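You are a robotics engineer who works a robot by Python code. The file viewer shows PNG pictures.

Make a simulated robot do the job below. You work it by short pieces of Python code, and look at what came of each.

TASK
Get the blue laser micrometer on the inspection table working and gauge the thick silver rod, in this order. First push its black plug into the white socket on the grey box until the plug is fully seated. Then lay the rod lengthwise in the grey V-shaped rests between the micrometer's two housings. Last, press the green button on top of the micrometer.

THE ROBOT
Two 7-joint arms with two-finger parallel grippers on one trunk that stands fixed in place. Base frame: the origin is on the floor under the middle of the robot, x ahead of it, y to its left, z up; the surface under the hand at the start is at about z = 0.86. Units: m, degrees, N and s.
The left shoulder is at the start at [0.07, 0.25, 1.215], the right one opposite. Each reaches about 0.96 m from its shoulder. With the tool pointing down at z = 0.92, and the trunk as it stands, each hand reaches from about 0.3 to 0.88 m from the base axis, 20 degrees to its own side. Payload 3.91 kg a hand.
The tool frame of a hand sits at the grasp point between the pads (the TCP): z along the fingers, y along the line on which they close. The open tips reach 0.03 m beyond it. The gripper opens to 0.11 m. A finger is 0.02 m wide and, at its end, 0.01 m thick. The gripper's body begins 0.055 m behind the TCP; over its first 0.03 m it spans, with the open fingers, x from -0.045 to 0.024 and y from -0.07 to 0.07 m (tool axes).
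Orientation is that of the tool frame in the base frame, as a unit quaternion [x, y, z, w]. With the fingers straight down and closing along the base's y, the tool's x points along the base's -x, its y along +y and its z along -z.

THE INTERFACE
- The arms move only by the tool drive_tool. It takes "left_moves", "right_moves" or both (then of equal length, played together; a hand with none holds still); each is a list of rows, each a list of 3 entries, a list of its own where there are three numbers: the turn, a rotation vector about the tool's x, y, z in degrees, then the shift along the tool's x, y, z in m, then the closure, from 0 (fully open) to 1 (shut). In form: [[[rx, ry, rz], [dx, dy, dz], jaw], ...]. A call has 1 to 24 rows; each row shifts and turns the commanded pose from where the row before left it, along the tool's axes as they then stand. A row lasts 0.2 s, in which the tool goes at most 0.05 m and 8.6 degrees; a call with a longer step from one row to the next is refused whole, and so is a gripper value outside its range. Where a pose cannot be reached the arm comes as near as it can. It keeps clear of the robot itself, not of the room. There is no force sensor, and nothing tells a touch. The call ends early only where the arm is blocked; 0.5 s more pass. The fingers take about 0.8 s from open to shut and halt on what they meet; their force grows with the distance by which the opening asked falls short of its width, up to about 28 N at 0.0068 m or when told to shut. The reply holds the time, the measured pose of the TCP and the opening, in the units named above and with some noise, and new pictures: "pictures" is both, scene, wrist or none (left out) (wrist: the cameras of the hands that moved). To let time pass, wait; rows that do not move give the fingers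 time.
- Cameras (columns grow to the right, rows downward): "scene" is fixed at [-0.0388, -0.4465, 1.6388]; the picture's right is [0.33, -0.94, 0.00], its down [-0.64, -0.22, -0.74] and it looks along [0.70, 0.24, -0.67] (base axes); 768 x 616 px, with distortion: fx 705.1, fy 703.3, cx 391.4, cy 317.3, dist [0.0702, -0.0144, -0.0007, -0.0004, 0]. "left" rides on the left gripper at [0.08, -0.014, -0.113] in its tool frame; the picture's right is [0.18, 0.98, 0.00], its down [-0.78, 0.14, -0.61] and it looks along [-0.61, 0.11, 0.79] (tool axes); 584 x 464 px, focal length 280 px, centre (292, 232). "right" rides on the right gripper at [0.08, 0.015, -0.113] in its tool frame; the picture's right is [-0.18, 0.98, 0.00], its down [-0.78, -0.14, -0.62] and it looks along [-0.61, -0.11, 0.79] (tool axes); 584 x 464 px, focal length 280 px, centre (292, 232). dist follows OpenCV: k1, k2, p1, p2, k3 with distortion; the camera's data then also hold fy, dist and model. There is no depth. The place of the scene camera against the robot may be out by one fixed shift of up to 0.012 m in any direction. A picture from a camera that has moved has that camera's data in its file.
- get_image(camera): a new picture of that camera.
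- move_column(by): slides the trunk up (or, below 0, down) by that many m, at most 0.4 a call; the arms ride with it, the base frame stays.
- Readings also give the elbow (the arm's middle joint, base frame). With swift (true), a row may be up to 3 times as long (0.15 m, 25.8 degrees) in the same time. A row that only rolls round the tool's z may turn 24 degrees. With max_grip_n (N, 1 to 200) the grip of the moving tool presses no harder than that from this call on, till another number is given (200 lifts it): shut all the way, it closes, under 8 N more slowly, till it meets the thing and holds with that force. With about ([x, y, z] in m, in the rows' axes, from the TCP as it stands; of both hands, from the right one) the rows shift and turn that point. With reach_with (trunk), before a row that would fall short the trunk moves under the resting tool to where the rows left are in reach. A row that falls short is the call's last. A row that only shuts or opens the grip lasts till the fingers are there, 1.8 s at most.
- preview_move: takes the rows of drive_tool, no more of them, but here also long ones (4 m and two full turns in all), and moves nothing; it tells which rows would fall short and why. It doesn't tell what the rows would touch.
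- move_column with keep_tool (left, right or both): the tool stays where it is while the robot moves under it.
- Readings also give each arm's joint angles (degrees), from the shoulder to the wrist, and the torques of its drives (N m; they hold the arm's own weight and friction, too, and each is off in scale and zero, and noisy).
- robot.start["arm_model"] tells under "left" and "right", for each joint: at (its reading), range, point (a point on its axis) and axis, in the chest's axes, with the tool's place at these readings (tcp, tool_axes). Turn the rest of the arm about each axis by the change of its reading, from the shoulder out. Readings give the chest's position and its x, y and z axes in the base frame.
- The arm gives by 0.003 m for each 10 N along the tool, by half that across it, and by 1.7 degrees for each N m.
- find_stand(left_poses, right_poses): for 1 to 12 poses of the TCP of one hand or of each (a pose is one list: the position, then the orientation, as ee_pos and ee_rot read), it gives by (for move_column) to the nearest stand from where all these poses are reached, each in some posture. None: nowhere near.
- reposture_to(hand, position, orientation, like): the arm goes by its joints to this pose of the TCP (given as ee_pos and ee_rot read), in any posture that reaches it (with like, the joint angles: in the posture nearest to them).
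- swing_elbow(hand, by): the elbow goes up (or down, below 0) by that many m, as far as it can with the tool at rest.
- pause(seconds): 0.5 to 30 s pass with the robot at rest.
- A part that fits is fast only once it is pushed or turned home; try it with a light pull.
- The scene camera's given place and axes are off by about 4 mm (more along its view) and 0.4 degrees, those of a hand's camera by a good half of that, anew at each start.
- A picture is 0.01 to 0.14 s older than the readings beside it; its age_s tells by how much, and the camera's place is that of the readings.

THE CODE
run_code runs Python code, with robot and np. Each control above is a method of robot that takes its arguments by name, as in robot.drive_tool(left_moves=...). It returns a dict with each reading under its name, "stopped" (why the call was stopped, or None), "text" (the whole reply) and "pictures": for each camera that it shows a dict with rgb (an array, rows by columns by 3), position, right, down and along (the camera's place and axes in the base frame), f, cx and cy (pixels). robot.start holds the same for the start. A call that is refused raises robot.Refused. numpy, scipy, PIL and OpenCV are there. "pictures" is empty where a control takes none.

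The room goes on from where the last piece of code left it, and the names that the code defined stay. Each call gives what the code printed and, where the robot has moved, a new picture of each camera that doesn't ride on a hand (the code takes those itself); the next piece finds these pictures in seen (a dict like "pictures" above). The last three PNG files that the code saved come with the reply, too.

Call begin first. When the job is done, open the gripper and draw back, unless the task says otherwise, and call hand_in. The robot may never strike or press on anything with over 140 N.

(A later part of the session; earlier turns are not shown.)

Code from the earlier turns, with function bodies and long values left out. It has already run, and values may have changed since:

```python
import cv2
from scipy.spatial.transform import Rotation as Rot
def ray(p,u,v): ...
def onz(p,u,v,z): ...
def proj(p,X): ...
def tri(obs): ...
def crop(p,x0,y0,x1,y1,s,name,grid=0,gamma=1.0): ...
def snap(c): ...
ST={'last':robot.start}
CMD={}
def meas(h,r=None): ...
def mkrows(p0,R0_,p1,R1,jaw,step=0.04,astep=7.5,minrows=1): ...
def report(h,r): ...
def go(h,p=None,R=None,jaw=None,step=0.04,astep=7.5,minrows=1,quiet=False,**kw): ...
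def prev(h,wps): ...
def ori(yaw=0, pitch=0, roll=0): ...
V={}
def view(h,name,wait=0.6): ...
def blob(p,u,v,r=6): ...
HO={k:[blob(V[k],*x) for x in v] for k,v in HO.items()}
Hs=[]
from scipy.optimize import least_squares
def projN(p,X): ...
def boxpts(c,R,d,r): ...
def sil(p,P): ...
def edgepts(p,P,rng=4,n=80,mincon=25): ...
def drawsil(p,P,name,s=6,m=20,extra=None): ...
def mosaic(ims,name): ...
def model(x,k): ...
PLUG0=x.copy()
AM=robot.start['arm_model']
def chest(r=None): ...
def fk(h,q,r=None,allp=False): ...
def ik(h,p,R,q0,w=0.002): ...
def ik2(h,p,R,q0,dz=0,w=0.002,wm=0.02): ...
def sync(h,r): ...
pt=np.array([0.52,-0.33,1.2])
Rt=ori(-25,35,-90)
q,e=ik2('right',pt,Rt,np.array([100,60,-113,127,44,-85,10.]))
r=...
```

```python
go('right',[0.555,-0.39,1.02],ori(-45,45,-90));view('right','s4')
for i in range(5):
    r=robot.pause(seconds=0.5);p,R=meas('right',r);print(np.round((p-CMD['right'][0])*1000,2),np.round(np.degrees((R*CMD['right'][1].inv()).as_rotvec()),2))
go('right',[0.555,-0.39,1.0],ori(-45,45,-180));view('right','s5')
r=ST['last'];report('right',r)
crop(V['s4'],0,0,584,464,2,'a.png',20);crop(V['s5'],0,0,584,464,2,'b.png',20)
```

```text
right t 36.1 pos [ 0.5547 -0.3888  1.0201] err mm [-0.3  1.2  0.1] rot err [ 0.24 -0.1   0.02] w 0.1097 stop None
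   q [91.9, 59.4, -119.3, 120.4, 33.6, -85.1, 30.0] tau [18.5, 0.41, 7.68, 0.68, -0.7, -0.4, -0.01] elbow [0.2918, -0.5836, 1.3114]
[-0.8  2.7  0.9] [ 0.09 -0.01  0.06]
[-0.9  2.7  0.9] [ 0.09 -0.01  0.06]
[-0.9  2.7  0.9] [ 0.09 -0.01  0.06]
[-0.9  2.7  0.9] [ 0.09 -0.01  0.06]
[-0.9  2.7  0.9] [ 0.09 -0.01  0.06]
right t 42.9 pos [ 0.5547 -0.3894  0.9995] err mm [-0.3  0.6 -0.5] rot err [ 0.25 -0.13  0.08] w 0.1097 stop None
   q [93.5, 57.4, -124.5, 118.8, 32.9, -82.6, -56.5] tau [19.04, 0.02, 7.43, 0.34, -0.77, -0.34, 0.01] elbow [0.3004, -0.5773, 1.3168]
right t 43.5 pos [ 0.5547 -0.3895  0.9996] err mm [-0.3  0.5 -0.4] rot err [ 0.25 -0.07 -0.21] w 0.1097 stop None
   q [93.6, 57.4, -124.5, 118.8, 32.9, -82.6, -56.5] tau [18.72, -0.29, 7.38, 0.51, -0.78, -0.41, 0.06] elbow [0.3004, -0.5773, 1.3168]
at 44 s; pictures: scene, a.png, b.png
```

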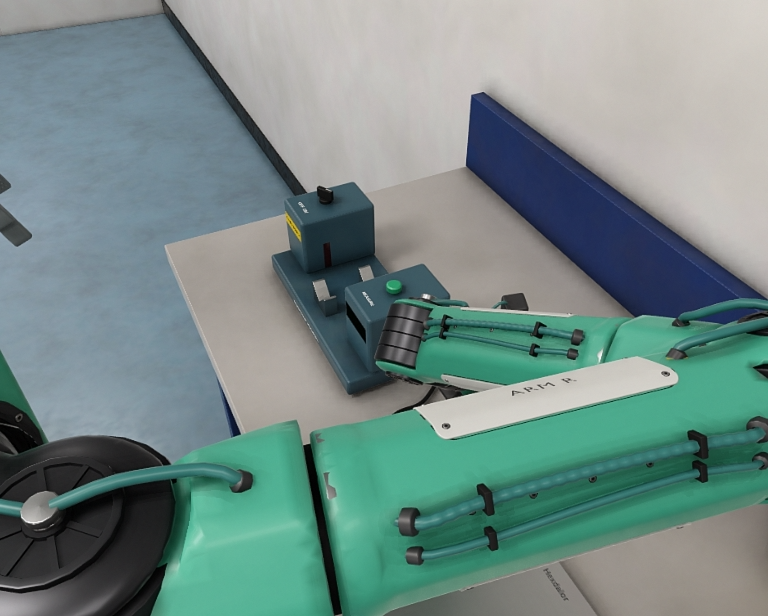

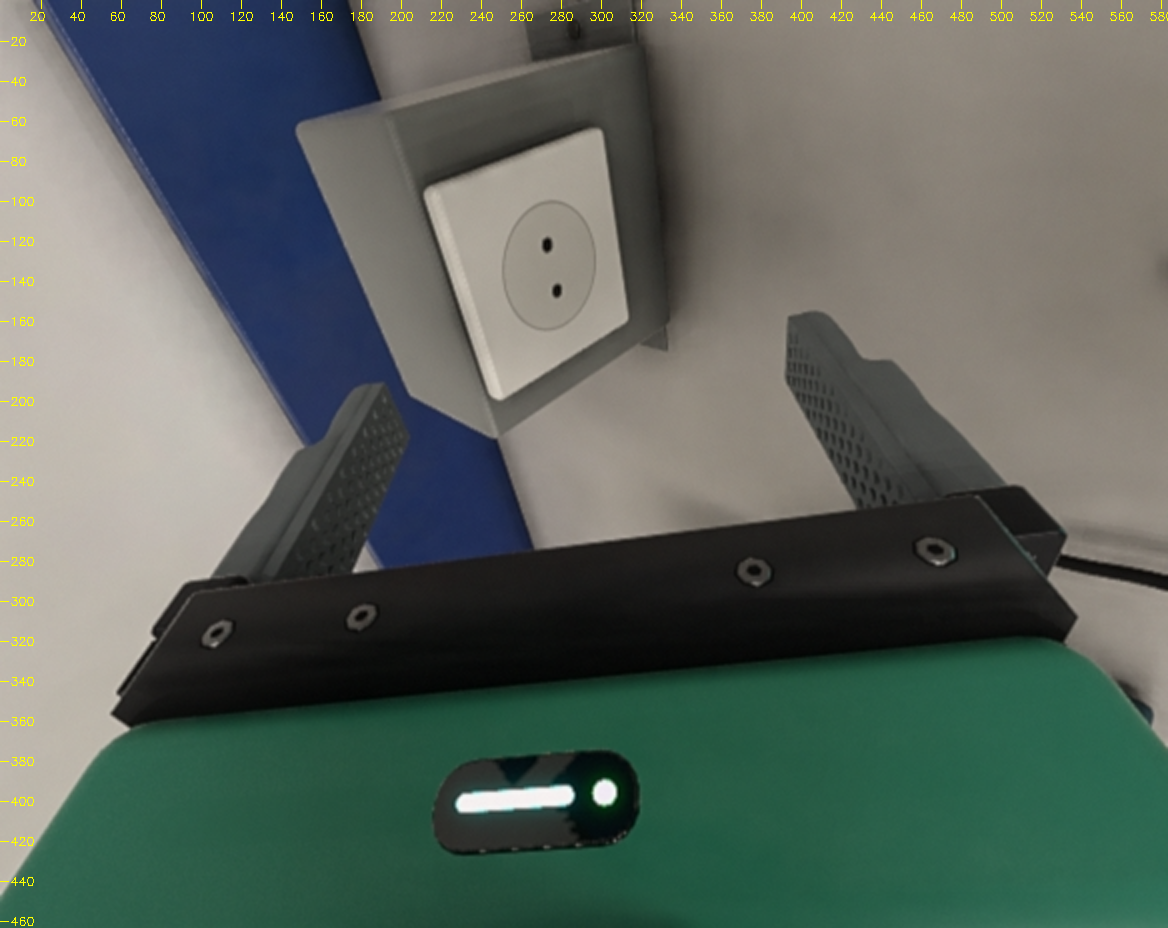

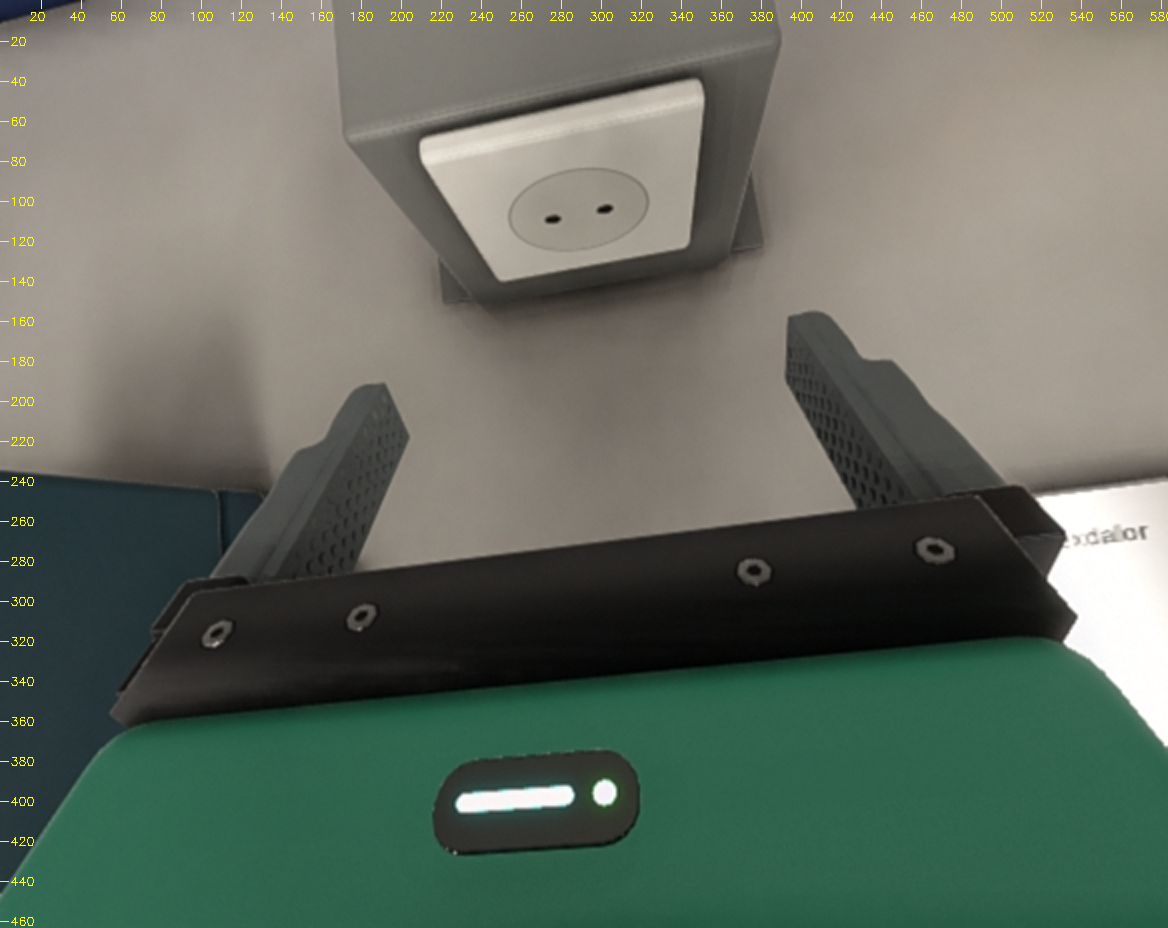

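```python
go('right',[0.583,-0.419,0.965],ori(-45,45,-180));view('right','s6',1.0)
go('right',[0.56,-0.396,0.95],ori(-45,65,-180));view('right','s7',1.0)
go('right',[0.55,-0.42,0.98],ori(-25,55,-170));view('right','s8',1.0)
go('right',[0.575,-0.385,0.98],ori(-62,50,-180));view('right','s9',1.0)
go('right',[0.555,-0.39,1.02],ori(-45,50,-235));view('right','s10',1.0)
ims=[]
for k in ['s4','s5','s6','s7','s8','s9','s10']:
    HO[k]=[blob(V[k],*proj(V[k],H),r=7) for H in Hs]
    print(k,[np.round(np.array(a)-proj(V[k],H),1) for a,H in zip(HO[k],Hs)])
    u,v=np.mean(HO[k],0).astype(int);im=cv2.resize(V[k]['rgb'][max(0,v-35):v+35,u-35:u+35],None,fx=3,fy=3)
    for a in HO[k]: cv2.circle(im,(int((a[0]-u+35.5)*3),int((a[1]-max(0,v-35)+.5)*3)),2,(255,0,0),-1)
    ims.append(im)
mosaic(ims,'a.png')
```

```text
right t 44.4 pos [ 0.5817 -0.4178  0.9644] err mm [-1.3  1.2 -0.6] rot err [ 0.13 -0.13  0.  ] w 0.1097 stop None
   q [90.3, 56.9, -125.0, 110.9, 30.7, -75.8, -57.9] tau [19.34, -0.1, 7.53, 0.25, -0.66, -0.48, -0.02] elbow [0.2997, -0.5767, 1.3019]
right t 46.3 pos [ 0.5587 -0.3965  0.9487] err mm [-1.3 -0.5 -1.3] rot err [-0.19  0.11 -0.17] w 0.1097 stop None
   q [78.8, 50.5, -124.9, 111.8, 9.0, -95.5, -46.0] tau [19.23, 2.68, 6.19, 1.28, -0.79, -0.68, 0.03] elbow [0.3291, -0.5524, 1.2547]
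right t 48.5 pos [ 0.5507 -0.419   0.9792] err mm [ 0.7  1.  -0.8] rot err [-0.   -0.18 -0.03] w 0.1097 stop None
   q [83.1, 67.8, -122.5, 120.1, 4.3, -69.0, -55.4] tau [15.74, 2.32, 7.31, 1.44, -0.81, -0.29, -0.01] elbow [0.2357, -0.6134, 1.2948]
right t 51.0 pos [ 0.5758 -0.3841  0.9806] err mm [0.8 0.9 0.6] rot err [-0.04  0.18 -0.1 ] w 0.1097 stop None
   q [81.9, 49.5, -113.8, 108.3, 35.4, -96.7, -47.1] tau [20.44, 2.48, 7.79, 0.57, -0.72, -0.47, 0.06] elbow [0.3408, -0.5388, 1.2737]
right t 54.2 pos [ 0.5538 -0.39    1.0175] err mm [-1.2  0.  -2.5] rot err [-0.11  0.13 -0.2 ] w 0.1097 stop None
   q [93.2, 57.3, -123.9, 120.5, 28.9, -87.4, -110.7] tau [19.07, -0.72, 7.68, 0.63, -0.75, -0.53, 0.1] elbow [0.3005, -0.5791, 1.318]
s4 [array([-1.9, -1.3]), array([-1.8, -1.2])]
s5 [array([-1.2, -3.1]), array([-1.5, -2.9])]
s6 [array([-0.4, -5.6]), array([-0.7, -5.4])]
s7 [array([-0.1, -6.6]), array([-0.5, -6.4])]
s8 [array([ 0.5, -5.2]), array([ 0.1, -5.1])]
s9 [array([-2.3, -4.9]), array([-2.4, -4.8])]
s10 [array([ 1.2, -4.2]), array([ 1.1, -4.4])]
at 55 s; pictures: scene, a.png
```

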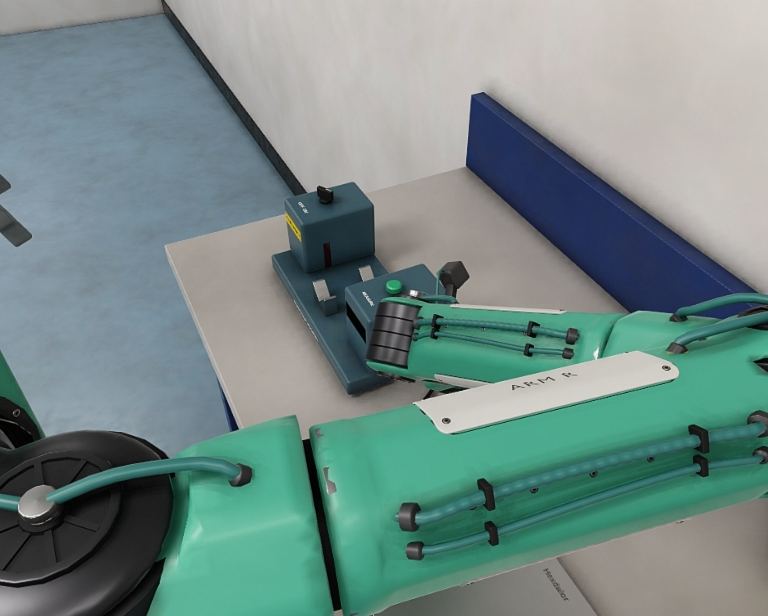

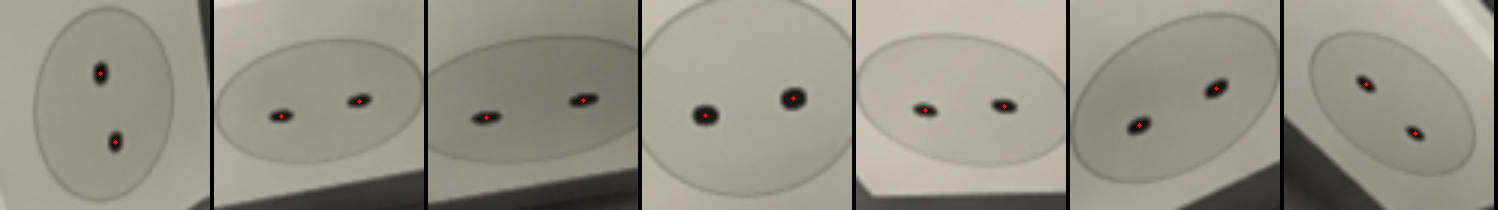

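```python
def camR(p): return np.array([p['right'],p['down'],p['along']]).T
def corr(p,c):
    Rc=Rot.from_matrix(camR(p));q=dict(p)
    q['position']=p['position']+Rc.apply(c[:3]);M=(Rc*Rot.from_rotvec(c[3:6])).as_matrix()
    q['right'],q['down'],q['along']=M.T;return q
def holes(x):
    a=np.array([np.cos(x[3]),np.sin(x[3]),0]);return np.array([x[:3]-a*x[4]/2,x[:3]+a*x[4]/2])
def res(x):
    o=[]
    for k in HO: o+=list((projN(corr(V[k],x[5:]),holes(x))-np.array(HO[k])).ravel()/0.7)
    return np.r_[o,x[5:8]/0.002,x[8:11]/np.radians(0.25)]
x=np.r_[np.mean(Hs,0),np.radians(45),0.019,np.zeros(6)]
s=least_squares(res,x,x_scale=0.001);x=s.x
print(x[:3],np.degrees(x[3]),x[4],x[5:8]*1000,np.degrees(x[8:]))
print(np.sqrt(np.diag(np.linalg.inv(s.jac.T@s.jac)))*1000)
for k,e in zip(HO,s.fun[:-6].reshape(-1,4)*0.7):print(k,e.round(2))
CC={'right':x[5:].copy(),'left':np.zeros(6)};SOCK=x[:5].copy()
for k in ['s5','s6','s7','s8','s9','s10']:
    p=V[k];print(k,p['hR'].inv().apply(p['position']-p['hp']),np.degrees((p['hR'].inv()*Rot.from_matrix(camR(p))).as_rotvec()),(p['hp']-p['cmd'][0])*1000)
```

```text
[ 0.6194 -0.4553  0.9453] 44.922517664679205 0.019486544093043037 [-0.498   1.494  -0.9816] [-0.1253  0.1576  0.059 ]
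[ 0.3364  0.3217  0.395  16.0746  0.2672  0.6919  0.7832  1.5672  2.987
  3.2177  3.9188]
s0 [0.16 0.78 0.27 0.72]
s1 [-0.66 -1.28 -0.7  -1.27]
s2 [ 0.29 -0.37  0.28 -0.4 ]
s3 [0.94 0.8  0.96 0.83]
s4 [-0.61 -0.13 -0.56 -0.07]
s5 [ 0.52 -1.6   0.55 -1.63]
s6 [-0.21  0.05 -0.31  0.05]
s7 [-0.52  1.04 -0.42  0.99]
s8 [-1.13  0.2  -1.05  0.23]
s9 [ 1.15 -0.02  1.1   0.01]
s10 [0.09 0.71 0.11 0.67]
s5 [ 0.0797  0.0121 -0.1143] [-27.5197 -33.046   95.9901] [-0.3  0.5 -0.4]
s6 [ 0.0816  0.0137 -0.1109] [-27.7906 -33.1655  96.1635] [-1.4  1.3 -0.4]
s7 [ 0.0819  0.0131 -0.1139] [-27.7299 -33.0867  96.0912] [-1.2 -0.6 -1.3]
s8 [ 0.0816  0.0146 -0.1137] [-27.7223 -33.1162  96.276 ] [ 0.4  0.8 -0.6]
s9 [ 0.0792  0.0135 -0.1127] [-27.4988 -33.1517  96.2004] [0.6 0.4 0.4]
s10 [ 0.0804  0.0132 -0.1132] [-27.4243 -32.9092  96.1298] [0.8 0.1 0.1]
at 55 s; pictures: none, as the robot has not moved
```

```python
ks=[k for k in V if V[k]['hand']=='right']
MP=np.mean([V[k]['hR'].inv().apply(V[k]['position']-V[k]['hp']) for k in ks[4:]],0)
MR=Rot.from_rotvec(np.mean([(V[k]['hR'].inv()*Rot.from_matrix(camR(V[k]))).as_rotvec() for k in ks],0))
print(MP)
def campose(p,P,R,mp,mr):
    q=dict(p);q['position']=P+R.apply(mp);q['right'],q['down'],q['along']=(R*mr).as_matrix().T;return q
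for mode in ['cmd','read','cmdR+readP','mix']:
  for keys in [list(HO),['s4','s5','s6','s7','s8','s9','s10']]:
    def cam(k):
        p=V[k]
        if mode=='cmd': return campose(p,p['cmd'][0],p['cmd'][1],np.array([.08,.015,-.113]),MR)
        if mode=='read': return campose(p,p['hp'],p['hR'],np.array([.08,.015,-.113]),MR)
        if mode=='cmdR+readP': return campose(p,p['hp'],p['cmd'][1],np.array([.08,.015,-.113]),MR)
        q=campose(p,p['hp'],p['cmd'][1],np.array([.08,.015,-.113]),MR);q['position']=(q['position']+p['position'])/2;return q
    def res(x):
        o=[]
        for k in keys: o+=list((projN(corr(cam(k),x[5:]),holes(x))-np.array(HO[k])).ravel()/0.7)
        return np.r_[o,x[5:8]/0.002,x[8:11]/np.radians(0.25)]
    s=least_squares(res,np.r_[SOCK,np.zeros(6)],x_scale=0.001);x=s.x
    print(mode,len(keys),x[:3],np.degrees(x[3]).round(2),x[4].round(4),x[5:8]*1000,np.degrees(x[8:]),'rms',np.sqrt(np.mean((s.fun[:-6]*.7)**2)).round(2))
```

```text
[ 0.0804  0.0136 -0.1134]
cmd 11 [ 0.6187 -0.4569  0.9451] 44.9 0.0191 [ 0.4407 -1.2116  2.319 ] [-0.4703 -0.1924  0.0457] rms 0.82
cmd 7 [ 0.6178 -0.4571  0.9448] 44.95 0.0193 [1.8637 0.4185 0.6206] [-0.3145 -0.3015 -0.0905] rms 0.69
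read 11 [ 0.6182 -0.456   0.9452] 44.89 0.0192 [ 0.1257 -1.8382  1.1518] [-0.7141 -0.1803 -0.0557] rms 0.73
read 7 [ 0.6178 -0.4563  0.9452] 45.0 0.0192 [ 0.4963 -1.4731  0.3681] [-0.6934 -0.1062 -0.1665] rms 0.83
cmdR+readP 11 [ 0.6186 -0.4561  0.9449] 44.92 0.0191 [-0.1114 -2.625   2.2443] [-0.8122 -0.1441  0.0157] rms 0.76
cmdR+readP 7 [ 0.6181 -0.4564  0.9448] 45.06 0.0192 [ 0.3582 -1.8885  0.8624] [-0.7688 -0.0517 -0.1167] rms 0.86
mix 11 [ 0.619  -0.4557  0.945 ] 44.84 0.0192 [-0.0903 -1.0026  1.8142] [-0.4933 -0.0802  0.1218] rms 0.66
mix 7 [ 0.6189 -0.456   0.9446] 44.98 0.0193 [ 0.1241 -0.1161  0.9473] [-0.3552  0.0052  0.0148] rms 0.63
at 55 s; pictures: none, as the robot has not moved
```

```python
MOUNT={'right':(np.array([.08,.015,-.113]),MR)}
kl=[k for k in V if V[k]['hand']=='left']
MOUNT['left']=(np.array([.08,-.014,-.113]),Rot.from_rotvec(np.mean([(V[k]['hR'].inv()*Rot.from_matrix(camR(V[k]))).as_rotvec() for k in kl],0)))
def handpose(p,usecmd=True):
    mp,mr=MOUNT[p['hand']]
    Rg=Rot.from_matrix(camR(p))*mr.inv()
    Rs=[Rg,p['hR']]+([p['cmd'][1]]*2 if usecmd else [])
    R=Rot.concatenate(Rs).mean()
    Ps=[p['position']-Rg.apply(mp),p['hp']]+([p['cmd'][0]] if usecmd else [])
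    return np.mean(Ps,0),R
def best(p,c=None,usecmd=True):
    P,R=handpose(p,usecmd);return corr(campose(p,P,R,*MOUNT[p['hand']]),CC[p['hand']] if c is None else c)
def res(x):
    o=[]
    for k in HO: o+=list((projN(best(V[k],x[5:]),holes(x))-np.array(HO[k])).ravel()/0.7)
    return np.r_[o,x[5:8]/0.002,x[8:11]/np.radians(0.3),(x[4]-0.019)/0.0001]
s=least_squares(res,np.r_[SOCK,np.zeros(6)],x_scale=0.001);x=s.x
print(x[:3],np.degrees(x[3]).round(2),x[4].round(4),x[5:8]*1000,np.degrees(x[8:]),'rms',np.sqrt(np.mean((s.fun[:-7]*.7)**2)).round(2))
CC['right']=x[5:].copy();SOCK=x[:5].copy()
hd=-24.6;u_=np.array([np.cos(np.radians(hd)),np.sin(np.radians(hd)),0]);n_=np.array([0,0,-1.])
c=np.array([0.428,-0.160,0.8905]);G=c-0.0182*u_-0.0192*n_;RG=ori(hd,45);zt=RG.apply([0,0,1])
prev('right',[([0.53,-0.35,1.04],ori(-40,45,-150)),([0.46,-0.24,1.02],ori(-30,45,-70)),(G-0.06*zt,RG),(G,RG)])
```

```text
[ 0.6187 -0.456   0.9451] 44.92 0.019 [ 0.0482 -1.076   1.7646] [-0.509  -0.0849  0.041 ] rms 0.48
every row is in reach
at 55 s; pictures: scene
```

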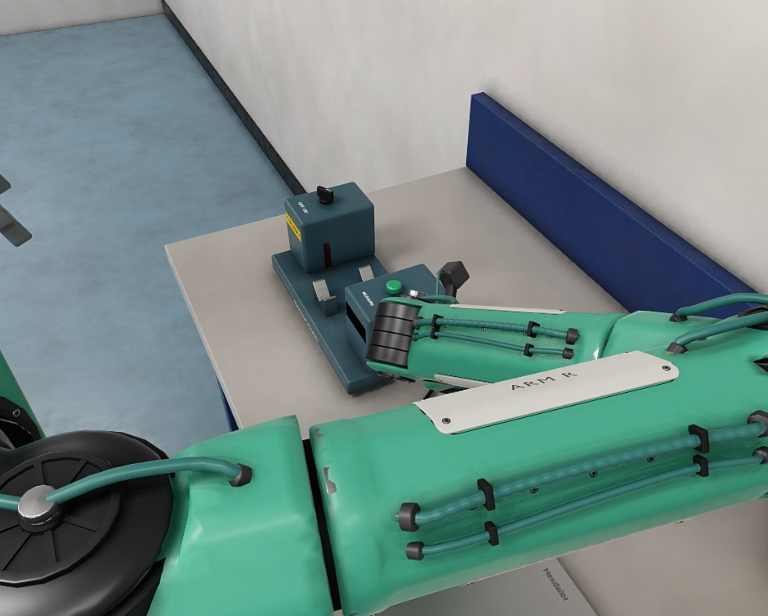

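```python
go('right',[0.53,-0.35,1.04],ori(-40,45,-150),quiet=True)
go('right',[0.45,-0.21,1.0],ori(-30,20,-70),quiet=True)
go('right',[0.428,-0.16,0.96],ori(hd,15,-70));view('right','q0',1.0)
go('right',[0.445,-0.168,0.95],ori(hd,-10,0));view('right','q1',1.0)
go('right',G-0.04*zt,RG);view('right','q2',1.0)
crop(V['q0'],140,20,460,300,3,'a.png',20,0.8);crop(V['q1'],140,20,460,300,3,'b.png',20,.8);crop(V['q2'],140,20,460,300,3,'c.png',20,.8)
```

```text
right t 62.1 pos [ 0.4284 -0.1595  0.959 ] err mm [ 0.4  0.5 -1. ] rot err [-0.4   0.02  0.02] w 0.1097 stop None
   q [56.9, 42.5, -86.1, 128.1, 45.0, -95.4, 38.5] tau [17.98, 3.93, 7.06, 3.63, -0.32, -0.07, 0.02] elbow [0.3315, -0.502, 1.1536]
right t 65.5 pos [ 0.4465 -0.1676  0.9486] err mm [ 1.5  0.4 -1.4] rot err [-0.23 -0.08 -0.31] w 0.1097 stop None
   q [45.9, 42.5, -65.8, 115.3, 68.1, -95.7, 90.1] tau [18.01, 5.7, 7.28, 4.07, -0.05, 0.06, -0.01] elbow [0.299, -0.5069, 1.1122]
right t 68.5 pos [ 0.3857 -0.141   0.937 ] err mm [-0.  -0.4 -1. ] rot err [-0.2  -0.21 -0.08] w 0.1097 stop None
   q [43.6, 33.3, -95.9, 131.6, -0.8, -115.6, 113.0] tau [14.45, 2.96, 5.07, 5.42, -0.64, -0.32, -0.01] elbow [0.3057, -0.4524, 1.0678]
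at 70 s; pictures: scene, a.png, b.png, c.png
```

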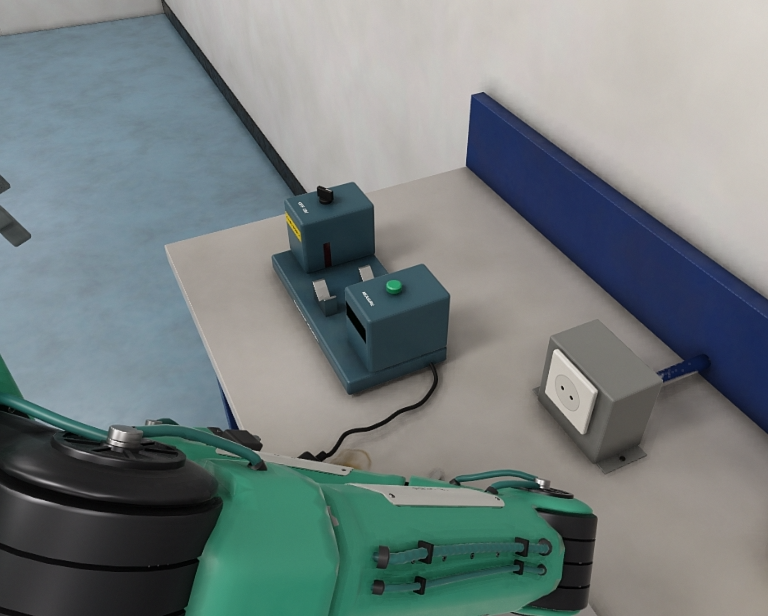

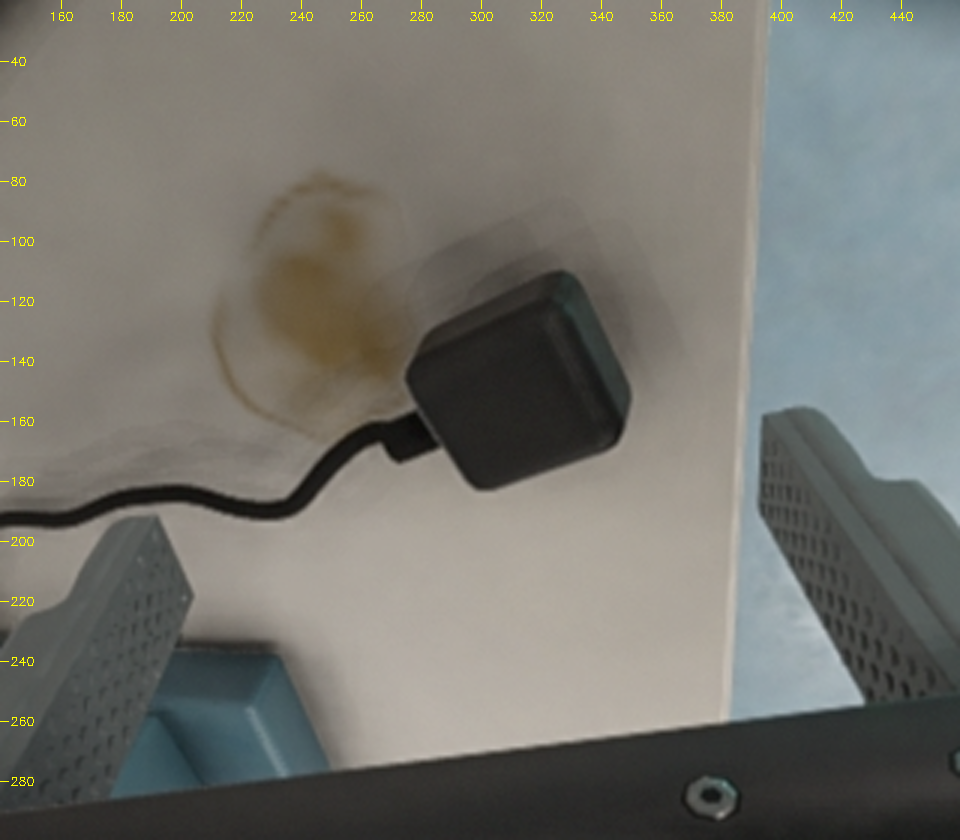

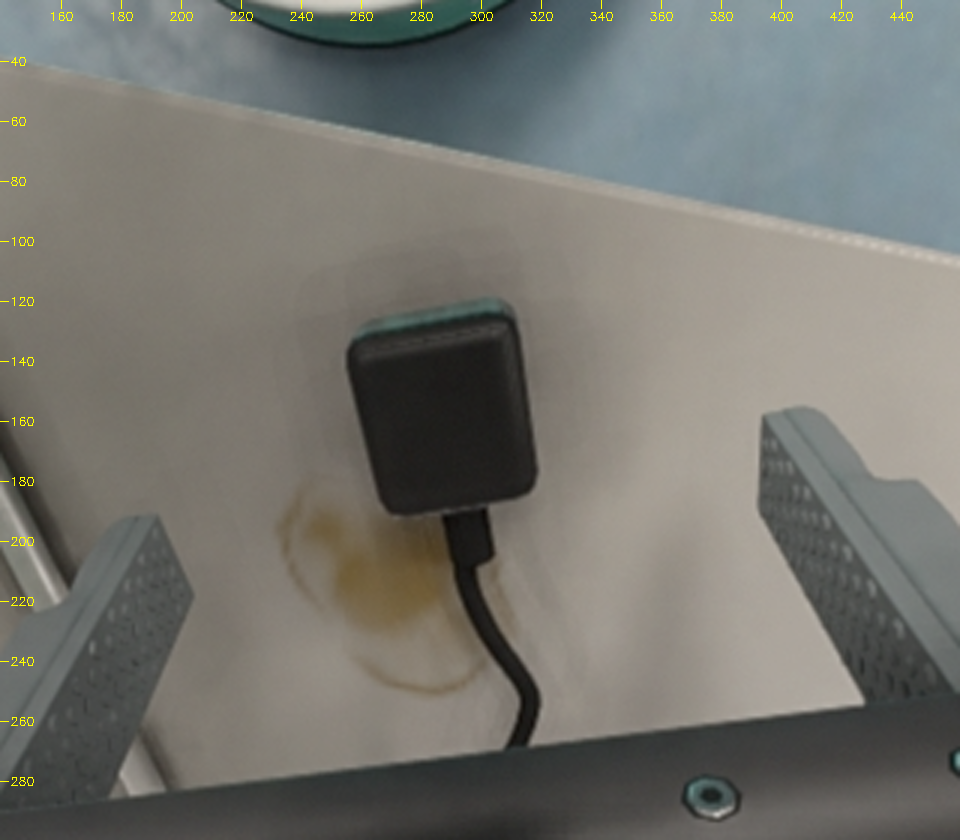

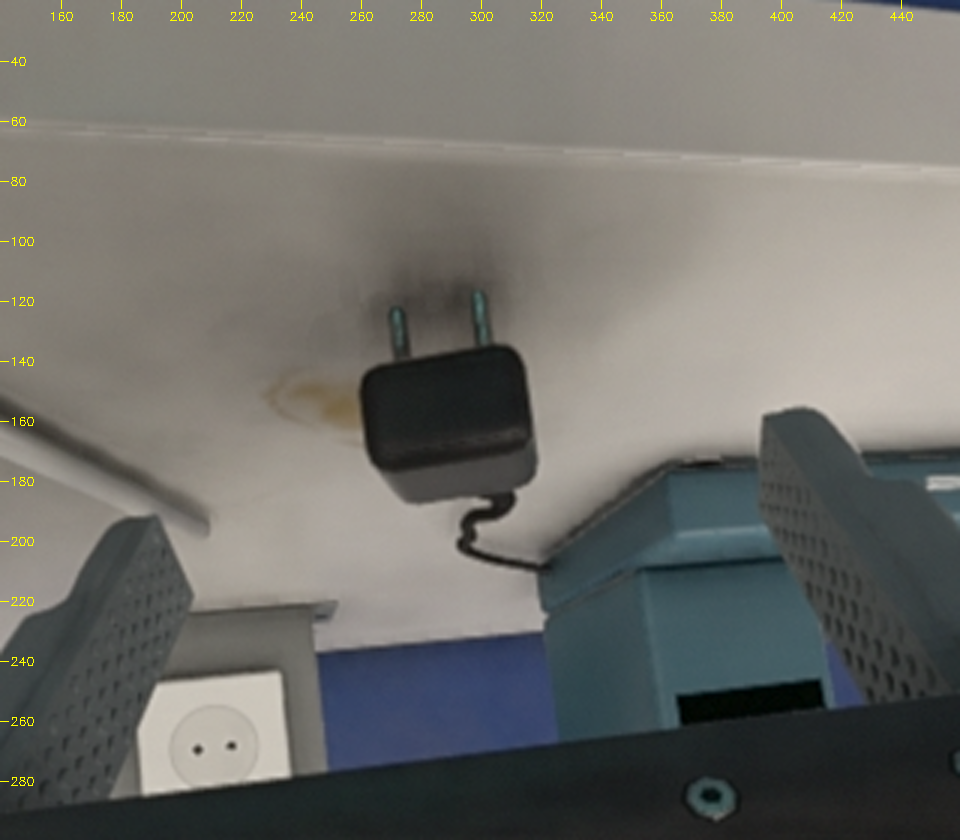

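```python
r=robot.swing_elbow(hand='right',by=0.14);ST['last']=r;report('right',r)
view('right','q3',1.0)
def fitbox(cams,x,fixd=False,rngs=(6,3,3),mask=None,pins=None):
    mod=lambda x:boxpts(x[:3],Rot.from_rotvec(x[3:6]),x[6:9],x[9])
    d0=x[6:].copy()
    for rng in rngs:
        E=[edgepts(p,mod(x),rng) for p in cams]
        def res(x):
            o=[];P=mod(x)
            for p,e in zip(cams,E):
                _,eq=sil(p,P);o+=list((e@eq[:,:2].T+eq[:,2]).max(1))
            return np.r_[o,(x[6:]-d0)/(1e-5 if fixd else 0.01)]
        s=least_squares(res,x,loss='soft_l1',f_scale=0.4,x_scale=[.001]*3+[.02]*3+[.001]*4);x=s.x
    print(x[:3],Rot.from_rotvec(x[3:6]).as_euler('ZYX',degrees=True),x[6:],np.median(abs(s.fun)))
    return x,mod(x)
cams=[best(V[k]) for k in ['q0','q1','q2','q3']]
xp,P=fitbox(cams,PLUG0[:10].copy())
Rp=Rot.from_rotvec(xp[3:6])
tips=xp[:3]+Rp.apply([[0,s*0.0095,-xp[8]/2-0.019] for s in(-1,1)])
print(tips)
mosaic([drawsil(p,P,None,3,25,tips) for p in cams],'a.png')
```

```text
right t 71.2 pos [ 0.3855 -0.1407  0.9368] err mm [-0.2 -0.1 -1.2] rot err [-0.15 -0.01 -0.1 ] w 0.1097 stop None
   q [74.5, 22.1, -127.1, 131.6, 24.1, -109.0, 146.5] tau [17.94, 0.84, 5.41, 3.8, -0.6, -0.47, 0.02] elbow [0.4316, -0.3826, 1.2063]
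[ 0.4292 -0.1611  0.8907] [-24.4337   2.3241  -0.3986] [0.04   0.0356 0.0237 0.0061] 0.20276951129463328
[[ 0.424  -0.1694  0.8599]
 [ 0.4319 -0.1521  0.8598]]
at 72 s; pictures: scene, a.png
```

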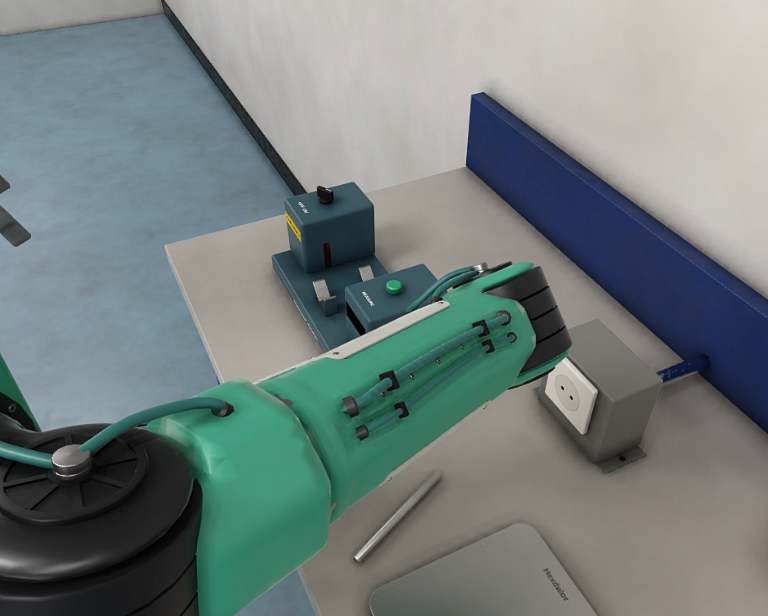

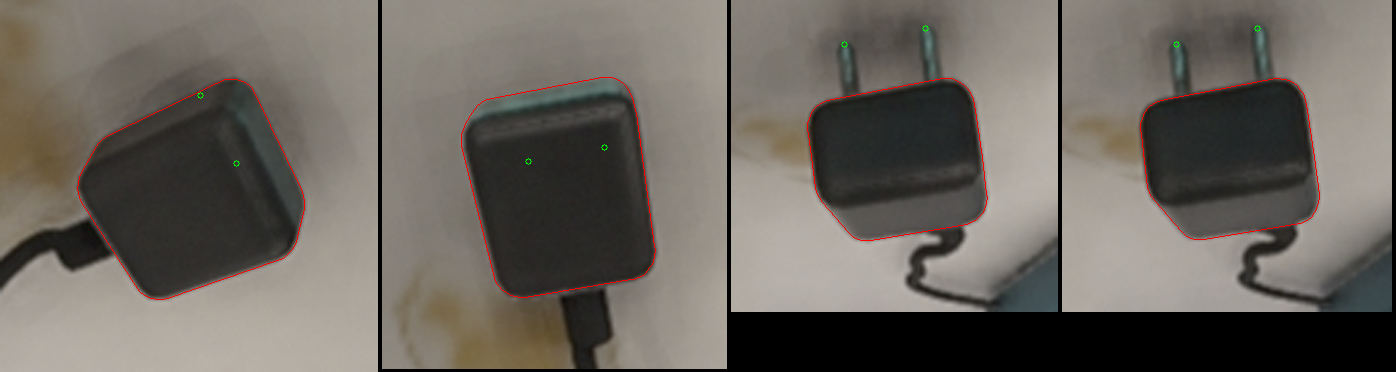

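```python
Rp=Rot.from_euler('ZYX',[-24.4,2.3,0],degrees=True);c=xp[:3].copy()
G=c+Rp.apply([-0.0182,0,0.0192]);RG=Rp*ori(0,45);zt=RG.apply([0,0,1])
go('right',G-0.03*zt,RG,jaw=0.45,minrows=4)
go('right',G,RG,step=0.008)
p=view('right','g0',1.0);report('right',ST['last'])
drawsil(best(p),P,'a.png',5,60,tips)
```

```text
right t 73.2 pos [ 0.3943 -0.1452  0.9332] err mm [-0.5  0.3  0.5] rot err [-0.2  -0.21  0.05] w 0.0602 stop None
   q [75.2, 24.2, -126.8, 131.0, 24.3, -105.1, 144.6] tau [18.14, 1.1, 5.52, 3.95, -0.57, -0.48, 0.06] elbow [0.427, -0.4008, 1.2124]
right t 74.4 pos [ 0.4134 -0.1541  0.9102] err mm [ 0.1 -0.2 -0.4] rot err [-0.2  -0.21  0.05] w 0.0602 stop None
   q [75.0, 25.3, -128.5, 127.0, 22.3, -100.4, 143.4] tau [19.02, 1.23, 5.49, 3.7, -0.62, -0.47, 0.01] elbow [0.4239, -0.4061, 1.2125]
right t 75.4 pos [ 0.4135 -0.1539  0.9105] err mm [ 0.2  0.  -0.1] rot err [-0.2  -0.21  0.05] w 0.0602 stop None
   q [75.1, 25.3, -128.5, 127.0, 22.3, -100.4, 143.4] tau [19.11, 0.88, 5.31, 3.73, -0.55, -0.55, 0.05] elbow [0.4239, -0.4061, 1.2125]
at 75 s; pictures: scene, a.png
```

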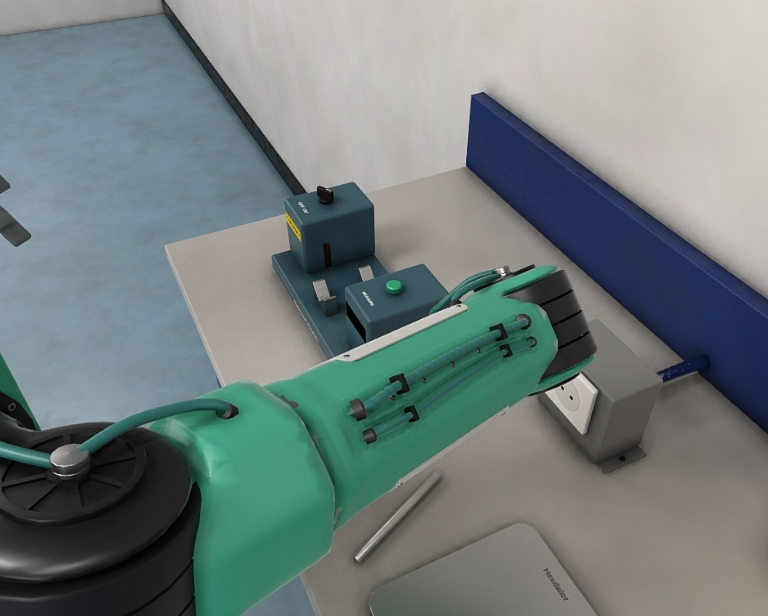

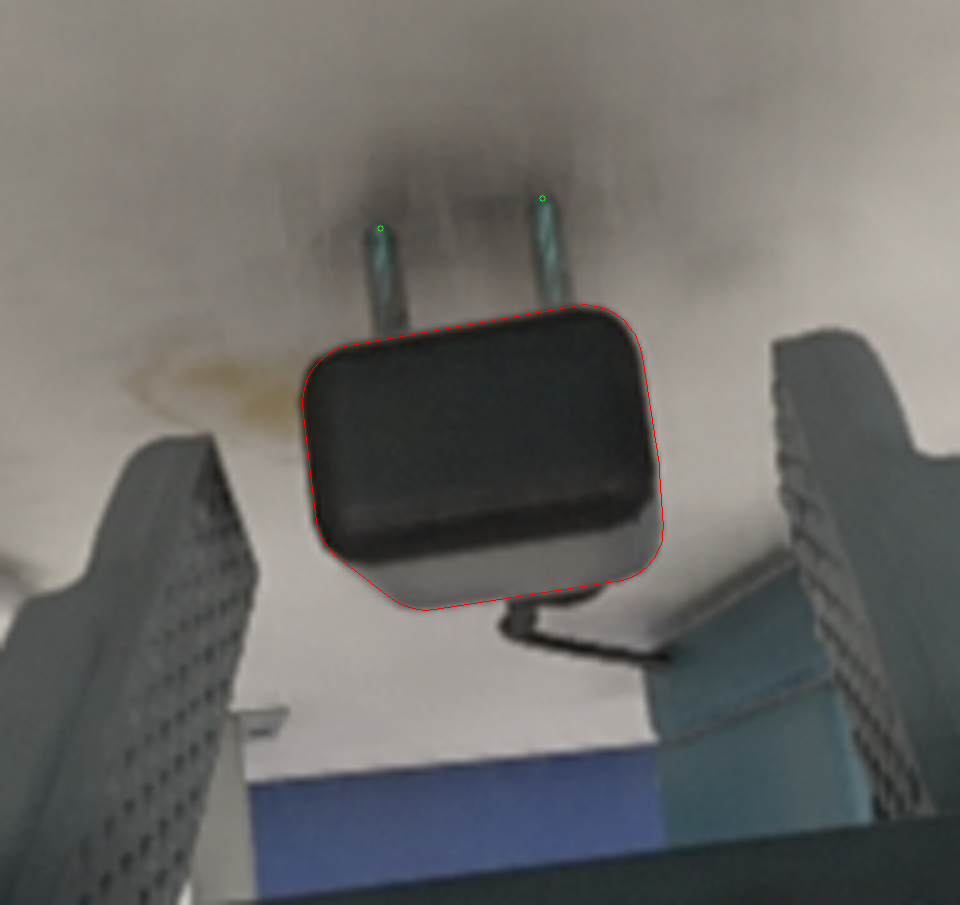

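```python
def jaw(h,js,**kw):
    r=robot.drive_tool(**{h+'_moves':[[[0,0,0],[0,0,0],float(j)] for j in js]},**kw);ST['last']=r;CMD[h][2]=float(js[-1]);report(h,r);return r
ft=G+RG.apply([[sx*0.01,sy*0.0301,0.03] for sx in(-1,1) for sy in (-1,1)])
im0=drawsil(best(V['g0']),P,None,4,45,np.vstack([tips,ft]))
jaw('right',[0.55,0.6,0.64,0.68,0.72,0.8,1,1])
p=view('right','g1',1.0)
im1=drawsil(best(p),P,None,4,45,tips)
mosaic([im0,im1],'a.png')
```

```text
right t 77.9 pos [ 0.4129 -0.1543  0.9106] err mm [-0.4 -0.4 -0. ] rot err [-0.01 -0.03 -0.03] w 0.0353 stop None
   q [75.0, 25.7, -128.3, 127.1, 22.4, -100.0, 143.2] tau [18.67, 1.91, 4.54, 3.47, -0.31, -0.37, 0.02] elbow [0.4227, -0.4093, 1.2167]
at 79 s; pictures: scene, a.png
```

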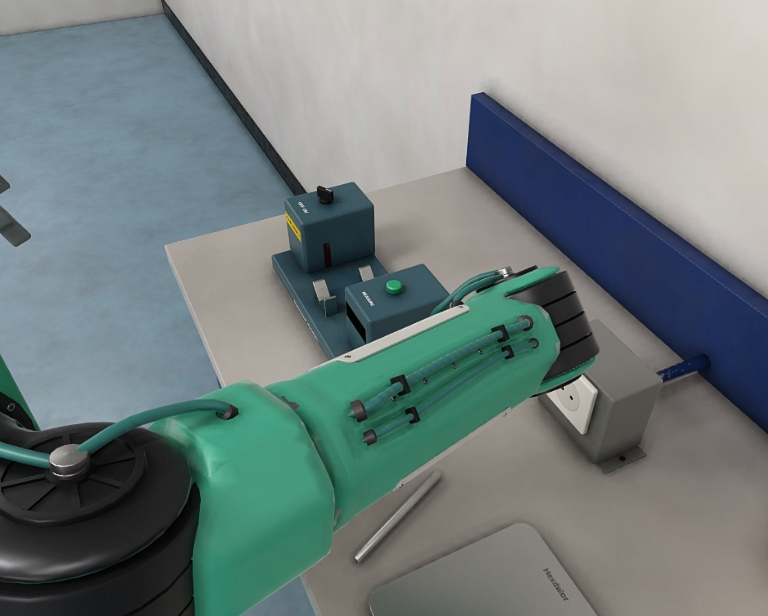

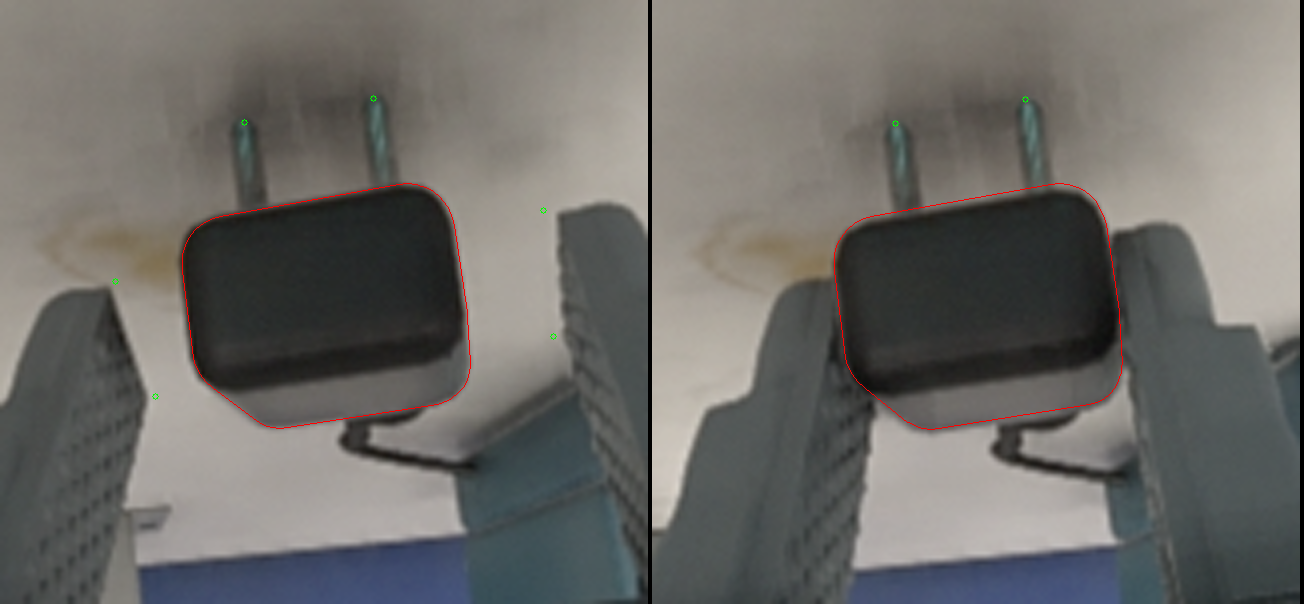

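```python
go('left',[0.55,0.02,1.15],ori(-90,28))
go('right',G+[0.012,-0.008,0.03],step=0.01)
go('right',[0.455,-0.22,0.985],ori(-28,43,-30),step=0.02,astep=6)
view('right','g2');view('left','l2')
crop(V['g2'],0,0,584,300,2,'a.png',20);crop(V['l2'],0,0,584,300,2,'b.png',20)
```

```text
left t 81.2 pos [0.5109 0.1074 1.1758] err mm [-39.1  87.4  25.8] rot err [ 3.51  1.79 23.69] w 0.1097 stop None
   q [97.1, 47.1, -93.6, 121.1, -87.6, 64.7, -171.7] tau [19.89, -3.06, 9.35, -5.07, -0.24, -0.6, -0.28] elbow [0.357, 0.5314, 1.3563]
right t 82.4 pos [ 0.4256 -0.1613  0.9411] err mm [0.3 0.6 0.5] rot err [0.09 0.1  0.13] w 0.0353 stop None
   q [78.2, 28.4, -126.0, 129.8, 24.8, -99.8, 140.4] tau [19.56, 0.71, 5.61, 3.03, -0.79, -0.79, 0.06] elbow [0.4199, -0.4241, 1.2376]
right t 83.9 pos [ 0.4543 -0.2221  0.9834] err mm [-0.7 -2.1 -1.6] rot err [ 0.01 -0.23  0.26] w 0.0353 stop None
   q [89.7, 37.5, -128.8, 134.2, 29.2, -94.7, 108.1] tau [19.16, 0.34, 5.66, 1.92, -0.68, -0.68, 0.05] elbow [0.3958, -0.4808, 1.2997]
at 85 s; pictures: scene, a.png, b.png
```

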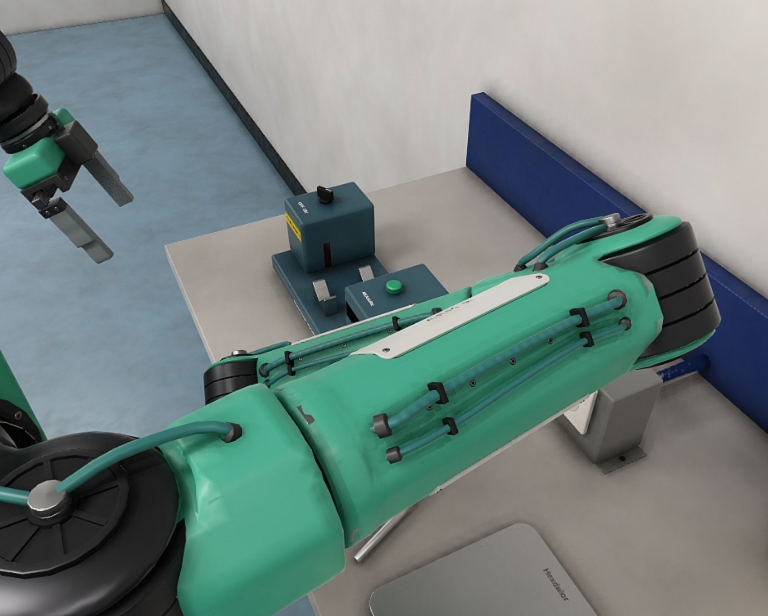

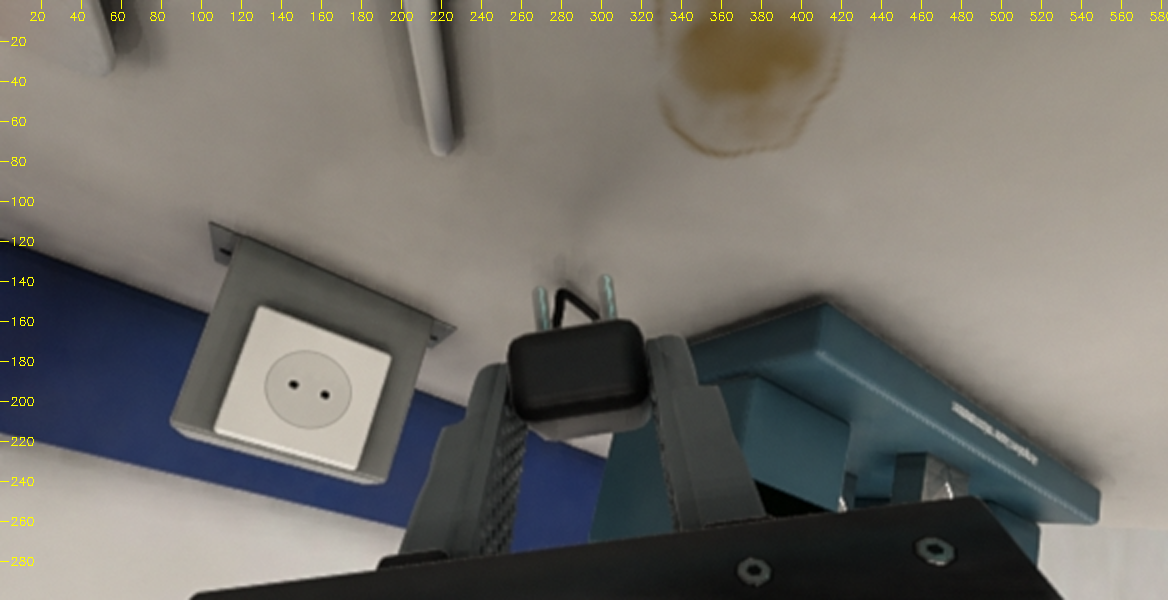

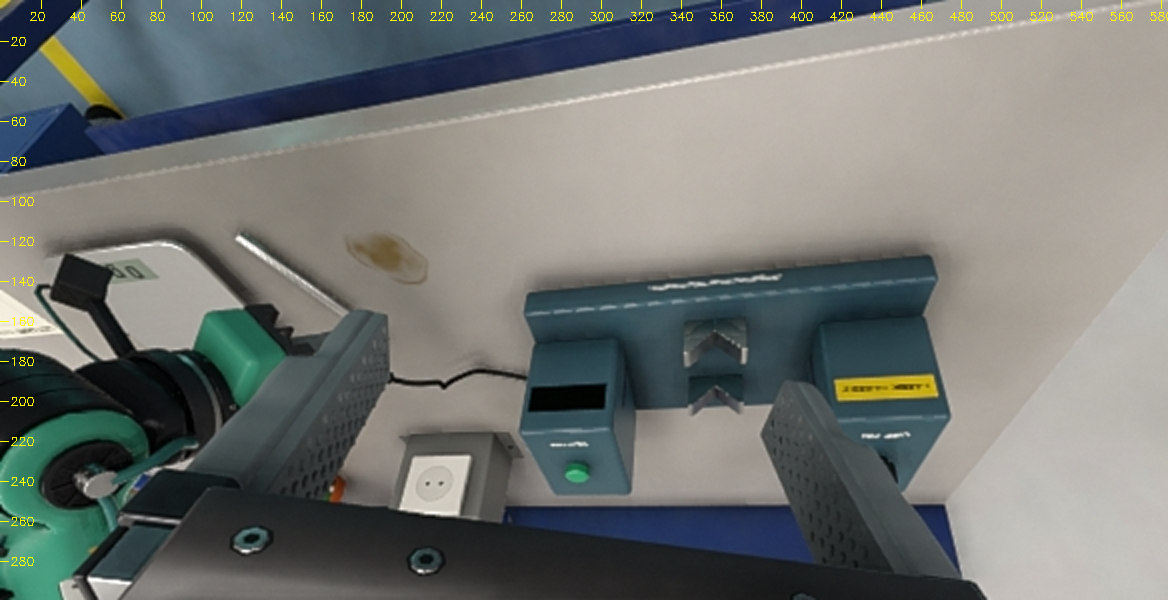

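```python
_go=go
def go(h,*a,tol=0.008,**k):
    r=_go(h,*a,**k);p,R=meas(h,r)
    if np.linalg.norm(p-CMD[h][0])>tol or np.degrees((R*CMD[h][1].inv()).magnitude())>3 or r['stopped']:
        print(r['text']);sync(h,r);raise RuntimeError('fell short')
    return r
r=robot.drive_tool(left_moves=[[[0,0,0],[0,0,0],0]]);sync('left',r);print(r['text'])
pl,Rl,_=CMD['left']
prev('left',[([0.52,0.08,1.17],ori(-70,45,-70)),([0.55,0.0,1.12],ori(-85,70,-170))])
```

```text
time: 85.3
left_ee_pos: [0.5109, 0.1071, 1.1761]
left_ee_rot: [0.533, 0.819, -0.122, 0.171]
left_width: 0.1097
left_joint angles: [98.0, 47.1, -93.2, 121.0, -86.4, 65.3, -171.9]
left_joint torques: [20.46, -3.83, 8.77, -6.05, -0.22, -0.7, -0.31]
left_elbow: [0.353, 0.5304, 1.3539]
right_ee_pos: [0.4531, -0.2202, 0.9847]
right_ee_rot: [-0.017, 0.929, -0.178, 0.323]
right_width: 0.0353
right_joint angles: [89.6, 37.4, -128.8, 134.2, 29.3, -94.8, 108.2]
right_joint torques: [19.43, 0.27, 5.79, 1.98, -0.78, -0.65, 0.02]
right_elbow: [0.3987, -0.4802, 1.3022]
left joints allow a turn about the tool's z of: [0.0, -340.0]
trunk travel left (down, up): [-0.75, 0.19]
chest position: [0.0035, -0.0002, 1.3148]
chest axes: [[1.0, 0.0, -0.0035], [0.0, 1.0, -0.0002], [0.0035, 0.0002, 1.0]]
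every row is in reach
at 85 s; pictures: scene
```

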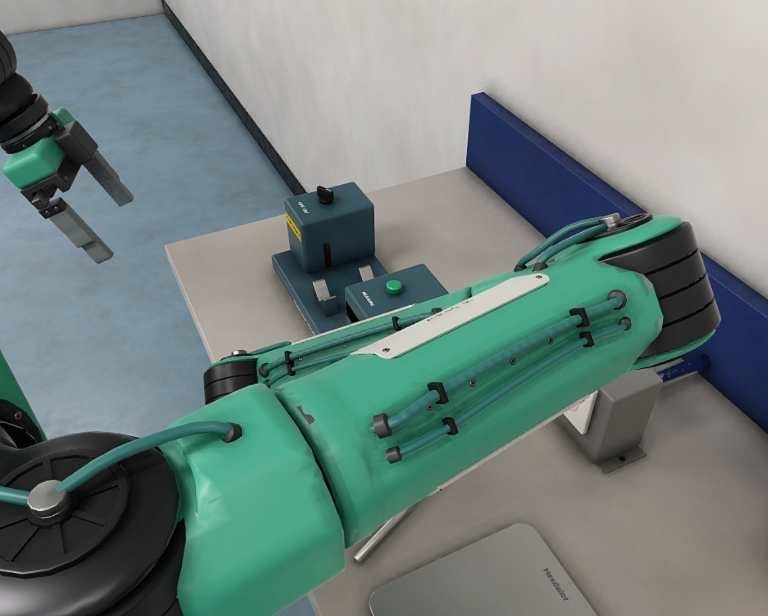

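```python
go('left',[0.52,0.08,1.17],ori(-70,45,-70))
go('left',[0.55,0.0,1.12],ori(-85,70,-170))
go('right',[0.495,-0.31,0.99],ori(-37,45,-105),step=0.02,astep=6)
view('right','g3');view('left','l3')
crop(V['g3'],0,0,584,300,2,'a.png',20);crop(V['l3'],0,0,584,300,2,'b.png',20)
```

```text
left t 87.7 pos [0.5206 0.0802 1.1678] err mm [ 0.6  0.2 -2.2] rot err [-0.63  0.02 -0.22] w 0.1097 stop None
   q [89.9, 51.5, -91.1, 123.1, -92.1, 43.6, -108.0] tau [18.19, -1.95, 10.35, -4.28, -0.15, -0.9, -0.33] elbow [0.3344, 0.5515, 1.3099]
left t 90.9 pos [ 0.5522 -0.0023  1.1189] err mm [ 2.2 -2.3 -1.1] rot err [-0.17 -0.08 -0.11] w 0.1097 stop None
   q [73.0, 42.3, -87.6, 108.2, -56.2, 23.8, -63.0] tau [20.76, -2.14, 9.82, -1.38, 0.38, -0.77, -0.38] elbow [0.3654, 0.5048, 1.2197]
right t 93.8 pos [ 0.4941 -0.3095  0.9904] err mm [-0.9  0.5  0.4] rot err [ 0.06 -0.06 -0.1 ] w 0.0353 stop None
   q [92.4, 51.2, -127.0, 130.4, 29.4, -90.4, 25.7] tau [17.79, 0.04, 6.32, 1.46, -0.97, -0.35, 0.07] elbow [0.3316, -0.5512, 1.2985]
at 95 s; pictures: scene, a.png, b.png
```

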